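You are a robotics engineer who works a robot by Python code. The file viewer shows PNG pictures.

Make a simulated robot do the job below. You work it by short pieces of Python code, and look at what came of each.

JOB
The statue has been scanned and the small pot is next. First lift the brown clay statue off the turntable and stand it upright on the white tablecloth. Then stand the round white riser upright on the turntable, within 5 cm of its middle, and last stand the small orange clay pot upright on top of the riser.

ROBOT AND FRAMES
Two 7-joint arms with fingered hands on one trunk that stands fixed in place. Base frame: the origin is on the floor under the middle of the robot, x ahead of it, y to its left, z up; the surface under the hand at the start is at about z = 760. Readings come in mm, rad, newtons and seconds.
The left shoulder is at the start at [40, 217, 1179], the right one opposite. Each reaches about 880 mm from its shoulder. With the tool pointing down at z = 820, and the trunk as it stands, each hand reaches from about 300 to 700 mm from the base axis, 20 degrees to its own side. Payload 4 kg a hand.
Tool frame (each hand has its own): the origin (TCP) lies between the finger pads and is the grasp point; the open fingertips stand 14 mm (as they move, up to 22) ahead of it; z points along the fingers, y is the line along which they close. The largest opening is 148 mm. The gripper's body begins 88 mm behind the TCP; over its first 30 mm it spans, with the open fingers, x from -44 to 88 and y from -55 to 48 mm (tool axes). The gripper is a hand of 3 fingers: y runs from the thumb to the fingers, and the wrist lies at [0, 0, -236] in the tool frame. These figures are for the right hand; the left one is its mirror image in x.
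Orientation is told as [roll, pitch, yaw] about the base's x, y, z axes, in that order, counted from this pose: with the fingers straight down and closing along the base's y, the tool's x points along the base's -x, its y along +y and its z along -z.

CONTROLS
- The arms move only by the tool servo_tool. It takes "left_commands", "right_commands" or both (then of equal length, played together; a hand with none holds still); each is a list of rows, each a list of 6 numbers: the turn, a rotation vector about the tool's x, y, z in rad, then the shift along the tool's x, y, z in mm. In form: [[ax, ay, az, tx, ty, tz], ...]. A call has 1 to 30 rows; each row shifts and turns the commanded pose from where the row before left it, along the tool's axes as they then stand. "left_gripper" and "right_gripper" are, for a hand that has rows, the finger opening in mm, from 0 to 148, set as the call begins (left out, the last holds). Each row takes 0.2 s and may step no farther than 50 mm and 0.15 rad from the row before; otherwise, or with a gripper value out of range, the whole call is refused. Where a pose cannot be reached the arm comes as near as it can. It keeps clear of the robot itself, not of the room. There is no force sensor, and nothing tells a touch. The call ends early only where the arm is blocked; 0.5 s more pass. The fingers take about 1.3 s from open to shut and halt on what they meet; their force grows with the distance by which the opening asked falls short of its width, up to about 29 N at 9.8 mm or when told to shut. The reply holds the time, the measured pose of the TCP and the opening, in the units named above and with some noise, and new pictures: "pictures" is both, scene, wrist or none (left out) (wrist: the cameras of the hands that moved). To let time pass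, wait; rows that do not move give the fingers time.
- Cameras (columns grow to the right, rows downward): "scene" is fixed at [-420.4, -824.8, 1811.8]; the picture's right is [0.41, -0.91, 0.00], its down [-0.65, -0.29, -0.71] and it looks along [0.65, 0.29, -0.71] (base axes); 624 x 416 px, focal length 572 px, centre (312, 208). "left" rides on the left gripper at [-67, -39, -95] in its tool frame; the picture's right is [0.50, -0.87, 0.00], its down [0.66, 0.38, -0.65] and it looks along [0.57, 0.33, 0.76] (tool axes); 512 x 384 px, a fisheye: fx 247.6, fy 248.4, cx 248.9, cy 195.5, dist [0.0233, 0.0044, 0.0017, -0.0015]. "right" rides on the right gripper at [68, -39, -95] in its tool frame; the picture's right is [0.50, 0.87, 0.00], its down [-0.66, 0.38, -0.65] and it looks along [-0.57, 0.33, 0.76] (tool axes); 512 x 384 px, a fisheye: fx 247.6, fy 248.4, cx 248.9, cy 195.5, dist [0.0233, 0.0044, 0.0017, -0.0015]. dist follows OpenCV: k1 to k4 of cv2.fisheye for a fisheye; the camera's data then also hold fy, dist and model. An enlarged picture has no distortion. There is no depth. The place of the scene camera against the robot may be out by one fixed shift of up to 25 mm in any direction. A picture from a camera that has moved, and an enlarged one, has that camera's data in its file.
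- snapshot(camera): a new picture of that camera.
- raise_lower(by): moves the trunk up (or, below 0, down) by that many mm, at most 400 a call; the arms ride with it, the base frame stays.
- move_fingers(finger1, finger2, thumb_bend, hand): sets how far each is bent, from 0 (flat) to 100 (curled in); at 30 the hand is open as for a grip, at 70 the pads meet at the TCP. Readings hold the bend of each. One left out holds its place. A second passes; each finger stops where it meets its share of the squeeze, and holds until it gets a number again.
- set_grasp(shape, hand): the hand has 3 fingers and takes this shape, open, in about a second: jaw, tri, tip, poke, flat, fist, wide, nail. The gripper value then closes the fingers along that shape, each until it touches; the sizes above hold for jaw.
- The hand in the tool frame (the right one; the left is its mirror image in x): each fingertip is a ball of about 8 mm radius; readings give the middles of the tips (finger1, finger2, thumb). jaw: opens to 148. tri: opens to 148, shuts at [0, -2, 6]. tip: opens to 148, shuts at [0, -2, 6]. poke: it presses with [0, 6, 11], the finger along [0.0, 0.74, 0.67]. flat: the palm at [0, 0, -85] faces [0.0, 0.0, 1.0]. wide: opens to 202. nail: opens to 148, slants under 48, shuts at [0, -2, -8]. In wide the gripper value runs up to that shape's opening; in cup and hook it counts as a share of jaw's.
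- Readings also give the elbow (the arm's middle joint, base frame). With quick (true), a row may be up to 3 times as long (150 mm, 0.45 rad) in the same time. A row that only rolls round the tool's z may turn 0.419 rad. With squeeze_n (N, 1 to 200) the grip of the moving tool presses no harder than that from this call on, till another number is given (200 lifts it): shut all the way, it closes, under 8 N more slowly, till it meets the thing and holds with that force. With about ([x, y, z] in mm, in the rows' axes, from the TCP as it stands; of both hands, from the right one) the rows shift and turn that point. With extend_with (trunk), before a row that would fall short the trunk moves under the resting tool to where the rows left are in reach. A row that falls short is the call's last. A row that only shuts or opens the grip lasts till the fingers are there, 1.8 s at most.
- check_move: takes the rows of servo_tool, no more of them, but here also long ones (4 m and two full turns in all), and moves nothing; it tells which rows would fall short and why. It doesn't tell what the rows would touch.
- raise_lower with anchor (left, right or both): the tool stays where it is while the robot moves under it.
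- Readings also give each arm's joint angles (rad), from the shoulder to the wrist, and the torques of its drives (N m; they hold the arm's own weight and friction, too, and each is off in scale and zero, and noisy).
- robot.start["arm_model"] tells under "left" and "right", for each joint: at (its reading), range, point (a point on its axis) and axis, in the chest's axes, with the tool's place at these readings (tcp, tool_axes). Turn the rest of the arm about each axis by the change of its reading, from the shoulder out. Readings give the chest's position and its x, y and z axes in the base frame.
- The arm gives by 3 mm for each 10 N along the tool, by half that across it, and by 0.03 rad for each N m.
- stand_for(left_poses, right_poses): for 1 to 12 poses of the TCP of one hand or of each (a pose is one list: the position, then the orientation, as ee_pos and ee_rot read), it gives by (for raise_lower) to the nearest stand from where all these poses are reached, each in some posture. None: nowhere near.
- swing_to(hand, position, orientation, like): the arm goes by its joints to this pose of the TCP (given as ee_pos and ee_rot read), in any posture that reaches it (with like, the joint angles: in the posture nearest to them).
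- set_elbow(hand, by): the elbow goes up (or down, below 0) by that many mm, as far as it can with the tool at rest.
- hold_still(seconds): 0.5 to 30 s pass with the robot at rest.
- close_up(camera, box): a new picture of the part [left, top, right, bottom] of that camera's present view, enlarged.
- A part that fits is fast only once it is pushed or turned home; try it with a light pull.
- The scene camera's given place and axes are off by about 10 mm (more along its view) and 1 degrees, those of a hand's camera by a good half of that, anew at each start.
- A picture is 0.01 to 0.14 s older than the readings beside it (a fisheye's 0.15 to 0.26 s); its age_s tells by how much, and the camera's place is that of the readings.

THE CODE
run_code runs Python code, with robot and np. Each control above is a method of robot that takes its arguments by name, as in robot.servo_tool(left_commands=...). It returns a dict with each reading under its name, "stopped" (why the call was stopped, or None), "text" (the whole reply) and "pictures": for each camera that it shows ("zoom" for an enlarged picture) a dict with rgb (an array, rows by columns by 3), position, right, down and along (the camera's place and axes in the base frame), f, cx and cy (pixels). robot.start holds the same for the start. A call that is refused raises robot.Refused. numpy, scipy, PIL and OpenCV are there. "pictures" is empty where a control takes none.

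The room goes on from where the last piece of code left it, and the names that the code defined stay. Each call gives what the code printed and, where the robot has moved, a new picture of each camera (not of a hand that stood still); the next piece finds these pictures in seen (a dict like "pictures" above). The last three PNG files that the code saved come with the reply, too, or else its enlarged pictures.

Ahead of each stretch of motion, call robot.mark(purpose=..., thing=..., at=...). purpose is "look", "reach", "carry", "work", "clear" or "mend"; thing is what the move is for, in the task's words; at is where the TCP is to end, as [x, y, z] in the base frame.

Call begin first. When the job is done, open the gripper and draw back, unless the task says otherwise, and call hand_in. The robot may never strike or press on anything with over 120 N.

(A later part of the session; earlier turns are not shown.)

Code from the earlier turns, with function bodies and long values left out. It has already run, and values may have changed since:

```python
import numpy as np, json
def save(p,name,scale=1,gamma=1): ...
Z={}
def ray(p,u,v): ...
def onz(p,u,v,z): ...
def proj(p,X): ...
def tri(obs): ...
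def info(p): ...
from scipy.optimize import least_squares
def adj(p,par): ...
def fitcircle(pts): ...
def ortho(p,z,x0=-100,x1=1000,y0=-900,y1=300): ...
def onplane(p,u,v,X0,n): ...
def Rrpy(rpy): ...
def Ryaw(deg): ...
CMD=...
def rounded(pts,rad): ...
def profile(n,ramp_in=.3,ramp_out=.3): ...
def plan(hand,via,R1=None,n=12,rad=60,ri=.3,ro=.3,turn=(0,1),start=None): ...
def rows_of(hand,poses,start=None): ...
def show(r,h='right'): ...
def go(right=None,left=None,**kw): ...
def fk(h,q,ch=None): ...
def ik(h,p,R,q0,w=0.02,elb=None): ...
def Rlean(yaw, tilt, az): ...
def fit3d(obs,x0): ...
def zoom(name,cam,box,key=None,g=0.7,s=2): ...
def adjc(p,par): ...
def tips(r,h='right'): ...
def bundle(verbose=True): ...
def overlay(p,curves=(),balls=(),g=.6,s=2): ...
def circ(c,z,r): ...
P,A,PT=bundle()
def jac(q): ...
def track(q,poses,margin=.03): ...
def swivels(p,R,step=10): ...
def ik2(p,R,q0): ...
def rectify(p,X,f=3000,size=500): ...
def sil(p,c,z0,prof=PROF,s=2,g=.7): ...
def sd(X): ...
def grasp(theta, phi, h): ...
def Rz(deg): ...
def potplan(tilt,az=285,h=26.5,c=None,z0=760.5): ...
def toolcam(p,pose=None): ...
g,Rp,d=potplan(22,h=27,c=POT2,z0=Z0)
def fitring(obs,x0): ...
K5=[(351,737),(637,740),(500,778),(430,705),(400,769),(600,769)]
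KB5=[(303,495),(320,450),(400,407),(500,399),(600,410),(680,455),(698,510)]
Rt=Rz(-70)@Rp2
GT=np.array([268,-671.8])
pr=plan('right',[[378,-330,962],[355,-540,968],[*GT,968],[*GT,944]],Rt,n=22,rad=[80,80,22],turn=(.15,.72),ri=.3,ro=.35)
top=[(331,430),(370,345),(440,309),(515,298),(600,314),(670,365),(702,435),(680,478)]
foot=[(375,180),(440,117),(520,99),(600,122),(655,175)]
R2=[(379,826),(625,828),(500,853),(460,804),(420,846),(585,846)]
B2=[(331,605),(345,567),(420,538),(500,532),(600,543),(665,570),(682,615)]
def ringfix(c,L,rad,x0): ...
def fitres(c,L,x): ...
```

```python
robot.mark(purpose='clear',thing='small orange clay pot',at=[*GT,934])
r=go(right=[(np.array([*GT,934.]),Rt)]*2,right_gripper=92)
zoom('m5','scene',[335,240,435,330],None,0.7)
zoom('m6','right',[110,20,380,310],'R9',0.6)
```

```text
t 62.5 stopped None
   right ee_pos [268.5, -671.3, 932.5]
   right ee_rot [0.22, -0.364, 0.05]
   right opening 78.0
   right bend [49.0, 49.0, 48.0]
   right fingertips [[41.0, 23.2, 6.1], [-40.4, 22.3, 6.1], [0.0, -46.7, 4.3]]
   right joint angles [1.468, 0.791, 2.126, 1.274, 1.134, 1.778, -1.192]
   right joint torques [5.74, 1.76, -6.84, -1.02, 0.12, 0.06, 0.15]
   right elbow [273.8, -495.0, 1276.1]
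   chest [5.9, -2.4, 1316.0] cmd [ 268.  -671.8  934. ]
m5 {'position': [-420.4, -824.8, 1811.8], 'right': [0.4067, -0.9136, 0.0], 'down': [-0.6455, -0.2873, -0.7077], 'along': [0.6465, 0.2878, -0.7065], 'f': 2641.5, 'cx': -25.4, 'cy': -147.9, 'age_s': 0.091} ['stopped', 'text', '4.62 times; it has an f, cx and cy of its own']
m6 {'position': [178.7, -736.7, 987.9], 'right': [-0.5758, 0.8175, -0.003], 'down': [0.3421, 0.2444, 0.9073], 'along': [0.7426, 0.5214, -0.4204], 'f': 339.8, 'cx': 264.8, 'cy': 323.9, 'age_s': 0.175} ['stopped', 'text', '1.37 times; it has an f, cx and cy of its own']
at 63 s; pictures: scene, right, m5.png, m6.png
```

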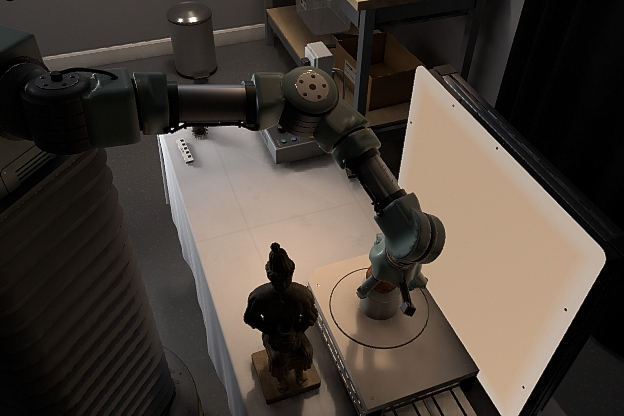

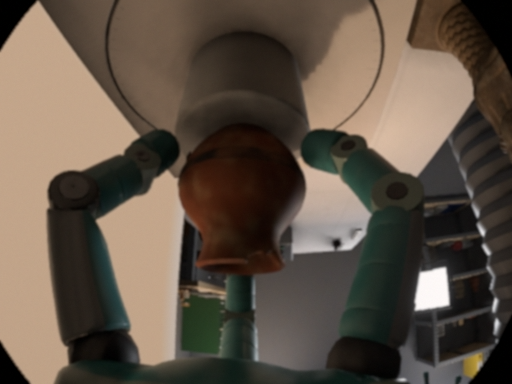

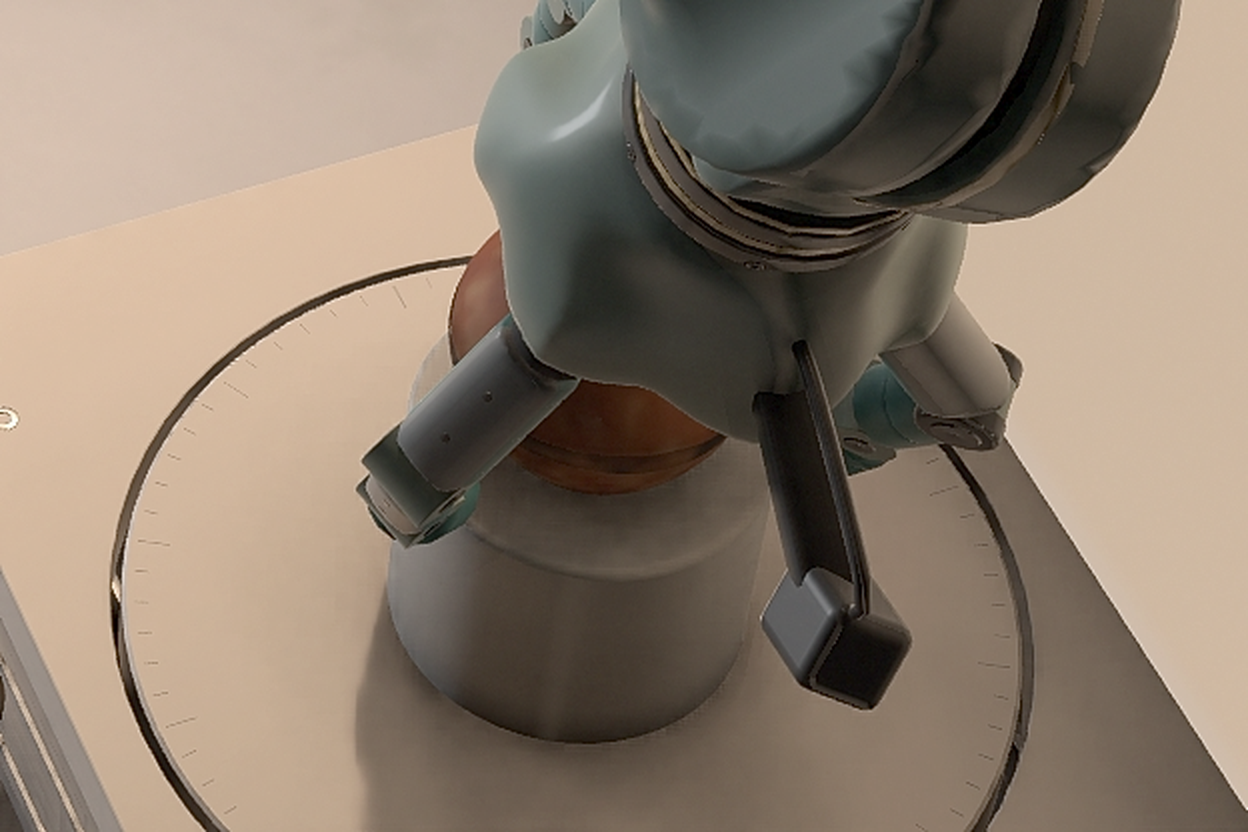

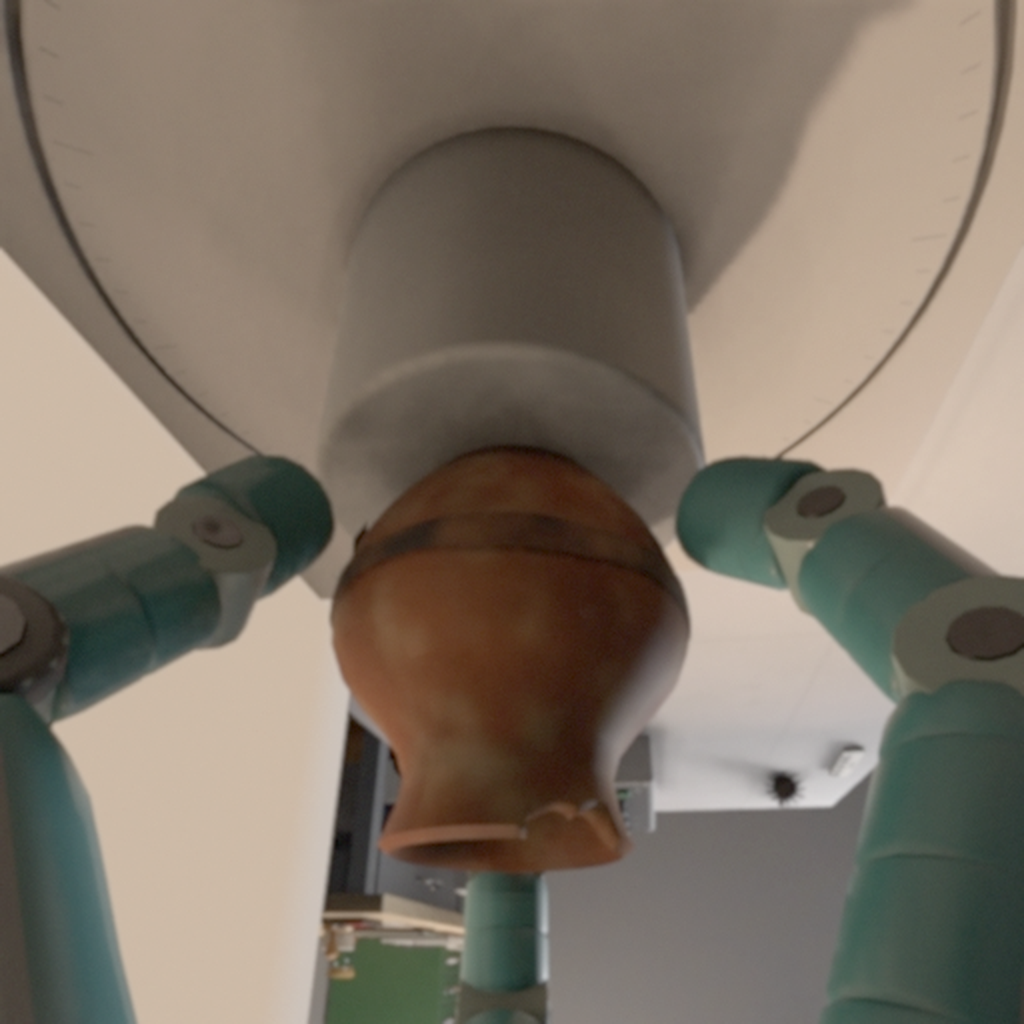

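```python
w=np.array([np.cos(np.radians(215)),np.sin(np.radians(215)),0])
p0=CMD['right'][0];pa=p0+70*np.array([0,0,1])+13*w;pb=pa+[0,10,100]
pr=[(p0+[0,0,1.5],Rt)]+plan('right',[pa,pb],Rt,n=10,rad=25,ri=.6,ro=.3,start=(p0+[0,0,1.5],Rt))
c=robot.check_move(right_commands=rows_of('right',pr));print(c['text'])
if 'every row is in reach' in c['text']:
    robot.mark(purpose='clear',thing='small orange clay pot',at=[float(x) for x in pb])
    r=go(right=pr,right_gripper=104)
    zoom('f1','scene',[225,225,455,410],None,0.7)
    zoom('f2','right',[130,0,360,200],'R10',0.6)
    zoom('f3','scene',[150,70,400,200],None,0.7)
```

```text
every row is in reach
right fingertips at the last pose, as now bent (base frame): [[215.0, -646.0, 1088.0], [299.0, -641.0, 1120.0], [266.0, -718.0, 1088.0]]
t 65.1 stopped None
   right ee_pos [257.5, -669.9, 1103.8]
   right ee_rot [0.218, -0.364, 0.05]
   right opening 101.6
   right bend [42.0, 42.0, 43.0]
   right fingertips [[51.8, 30.4, 5.7], [-51.1, 30.5, 5.9], [0.4, -59.4, 5.3]]
   right joint angles [1.934, 0.717, 1.716, 1.45, 0.768, 1.981, -1.286]
   right joint torques [6.13, -4.75, -7.33, -2.52, -0.04, 0.25, 0.13]
   right elbow [280.6, -477.2, 1404.0]
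   chest [4.8, -2.4, 1316.5] cmd [ 257.4 -669.3 1104. ]
f1 {'position': [-420.4, -824.8, 1811.8], 'right': [0.4067, -0.9136, 0.0], 'down': [-0.6455, -0.2873, -0.7077], 'along': [0.6465, 0.2878, -0.7065], 'f': 1285.0, 'cx': 249.0, 'cy': -38.2, 'age_s': 0.119} ['stopped', 'text', '2.25 times; it has an f, cx and cy of its own']
f2 {'position': [167.0, -733.6, 1159.2], 'right': [-0.5746, 0.8184, -0.003], 'down': [0.3444, 0.2451, 0.9063], 'along': [0.7425, 0.5197, -0.4227], 'f': 404.4, 'cx': 266.1, 'cy': 470.2, 'age_s': 0.17} ['stopped', 'text', '1.63 times; it has an f, cx and cy of its own']
f3 {'position': [-420.4, -824.8, 1811.8], 'right': [0.4067, -0.9136, 0.0], 'down': [-0.6455, -0.2873, -0.7077], 'along': [0.6465, 0.2878, -0.7065], 'f': 1426.4, 'cx': 404.4, 'cy': 390.2, 'age_s': 0.119} ['stopped', 'text', '2.50 times; it has an f, cx and cy of its own']
at 65 s; pictures: scene, right, f1.png, f2.png, f3.png
```

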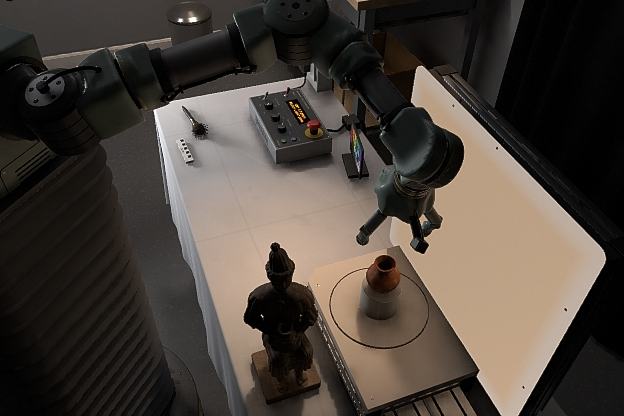

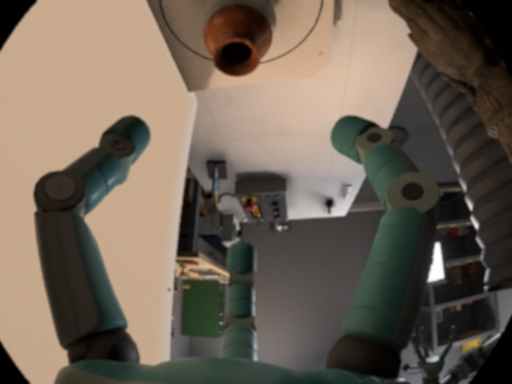

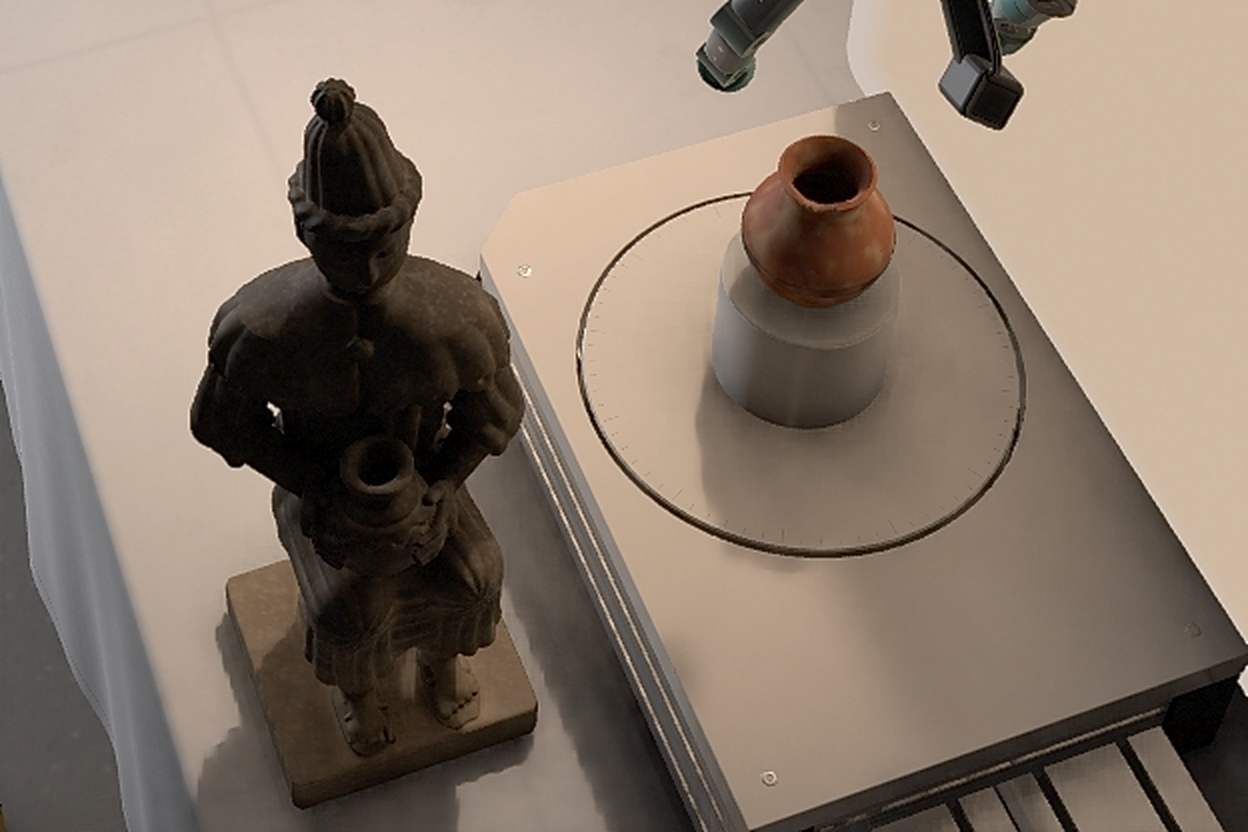

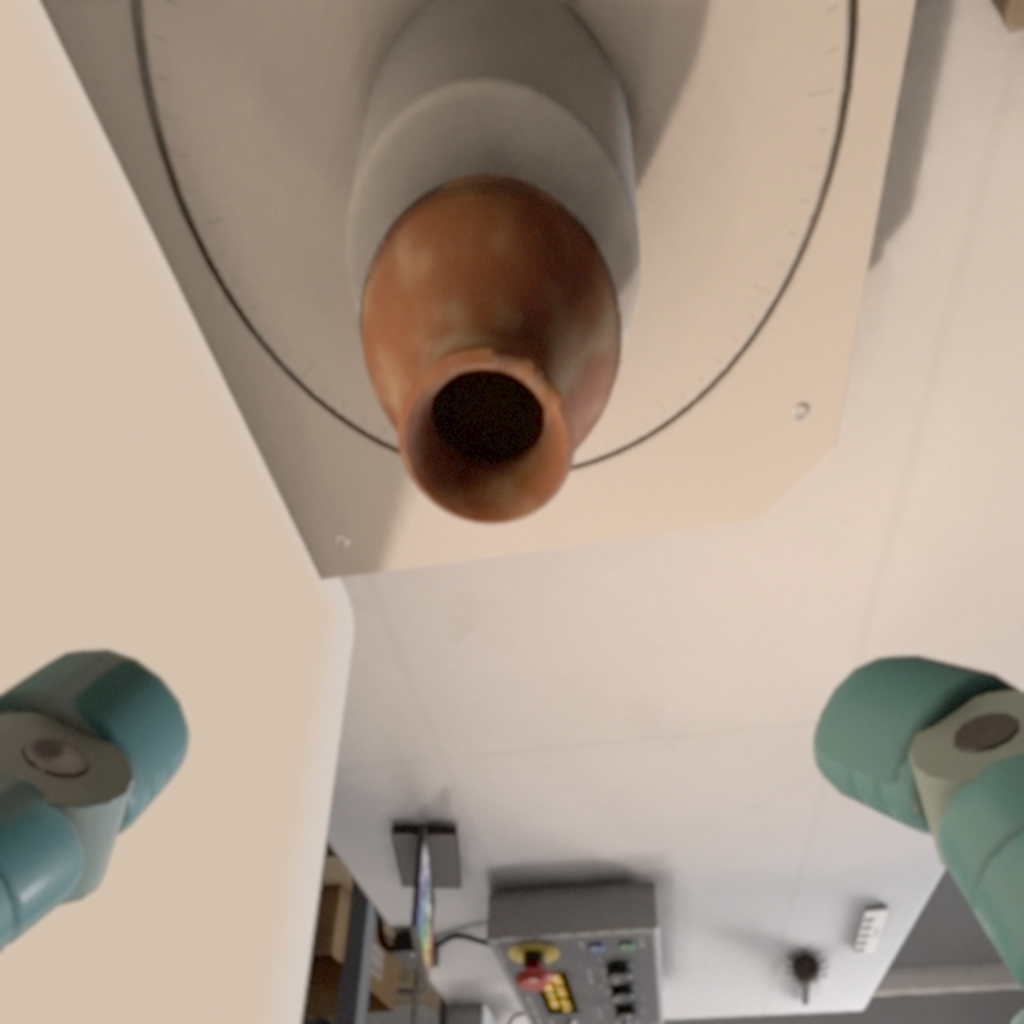

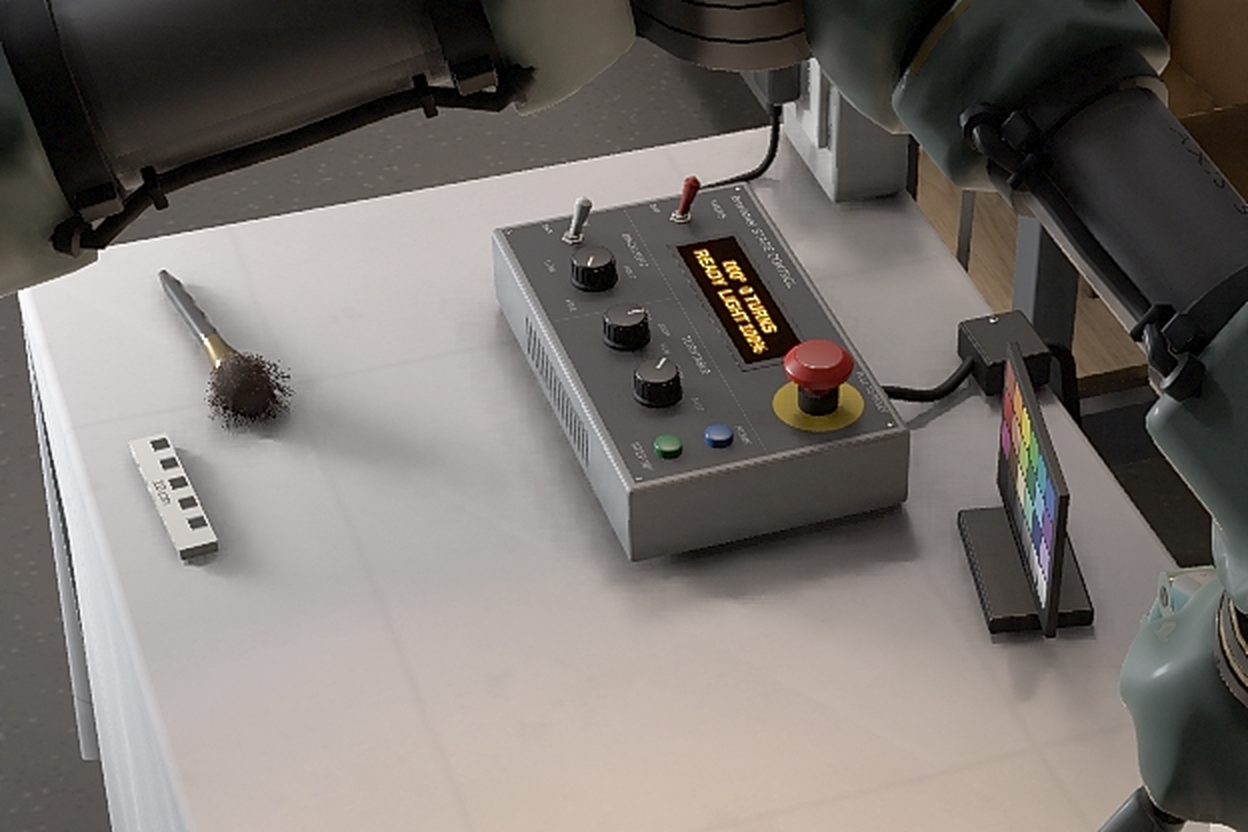

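```python
A['f1']=adj(Z['f1'],P['S'])
t=fitcircle([onz(A['f1'],u/2,v/2,840) for u,v in [(578,360),(620,460),(720,535),(830,554),(950,515),(1024,390),(980,275),(640,235),(730,197)]])
s=fitcircle([onz(A['f1'],u/2,v/2,840) for u,v in [(712,360),(735,402),(800,428),(855,415),(885,375)]])
p=fitcircle([onz(A['f1'],u/2,v/2,967.5) for u,v in [(778,170),(825,135),(877,174),(830,210),(795,198),(865,150)]])
print('turntable',t[:2],'riser',s[:2],'off',np.linalg.norm(t[0]-s[0]),'pot rim',p[:2],'off riser',np.linalg.norm(p[0]-s[0]))
```

```text
turntable (array([ 269.3, -670.9]), np.float64(100.91853696618118)) riser (array([ 271.7, -668.9]), np.float64(39.949856332100076)) off 3.189404488918695 pot rim (array([ 273.5, -669. ]), np.float64(20.858449801246152)) off riser 1.7896539150567328
at 65 s; pictures: none, as the robot has not moved
```

Request:
hand_in()

```text
Handed in.
```

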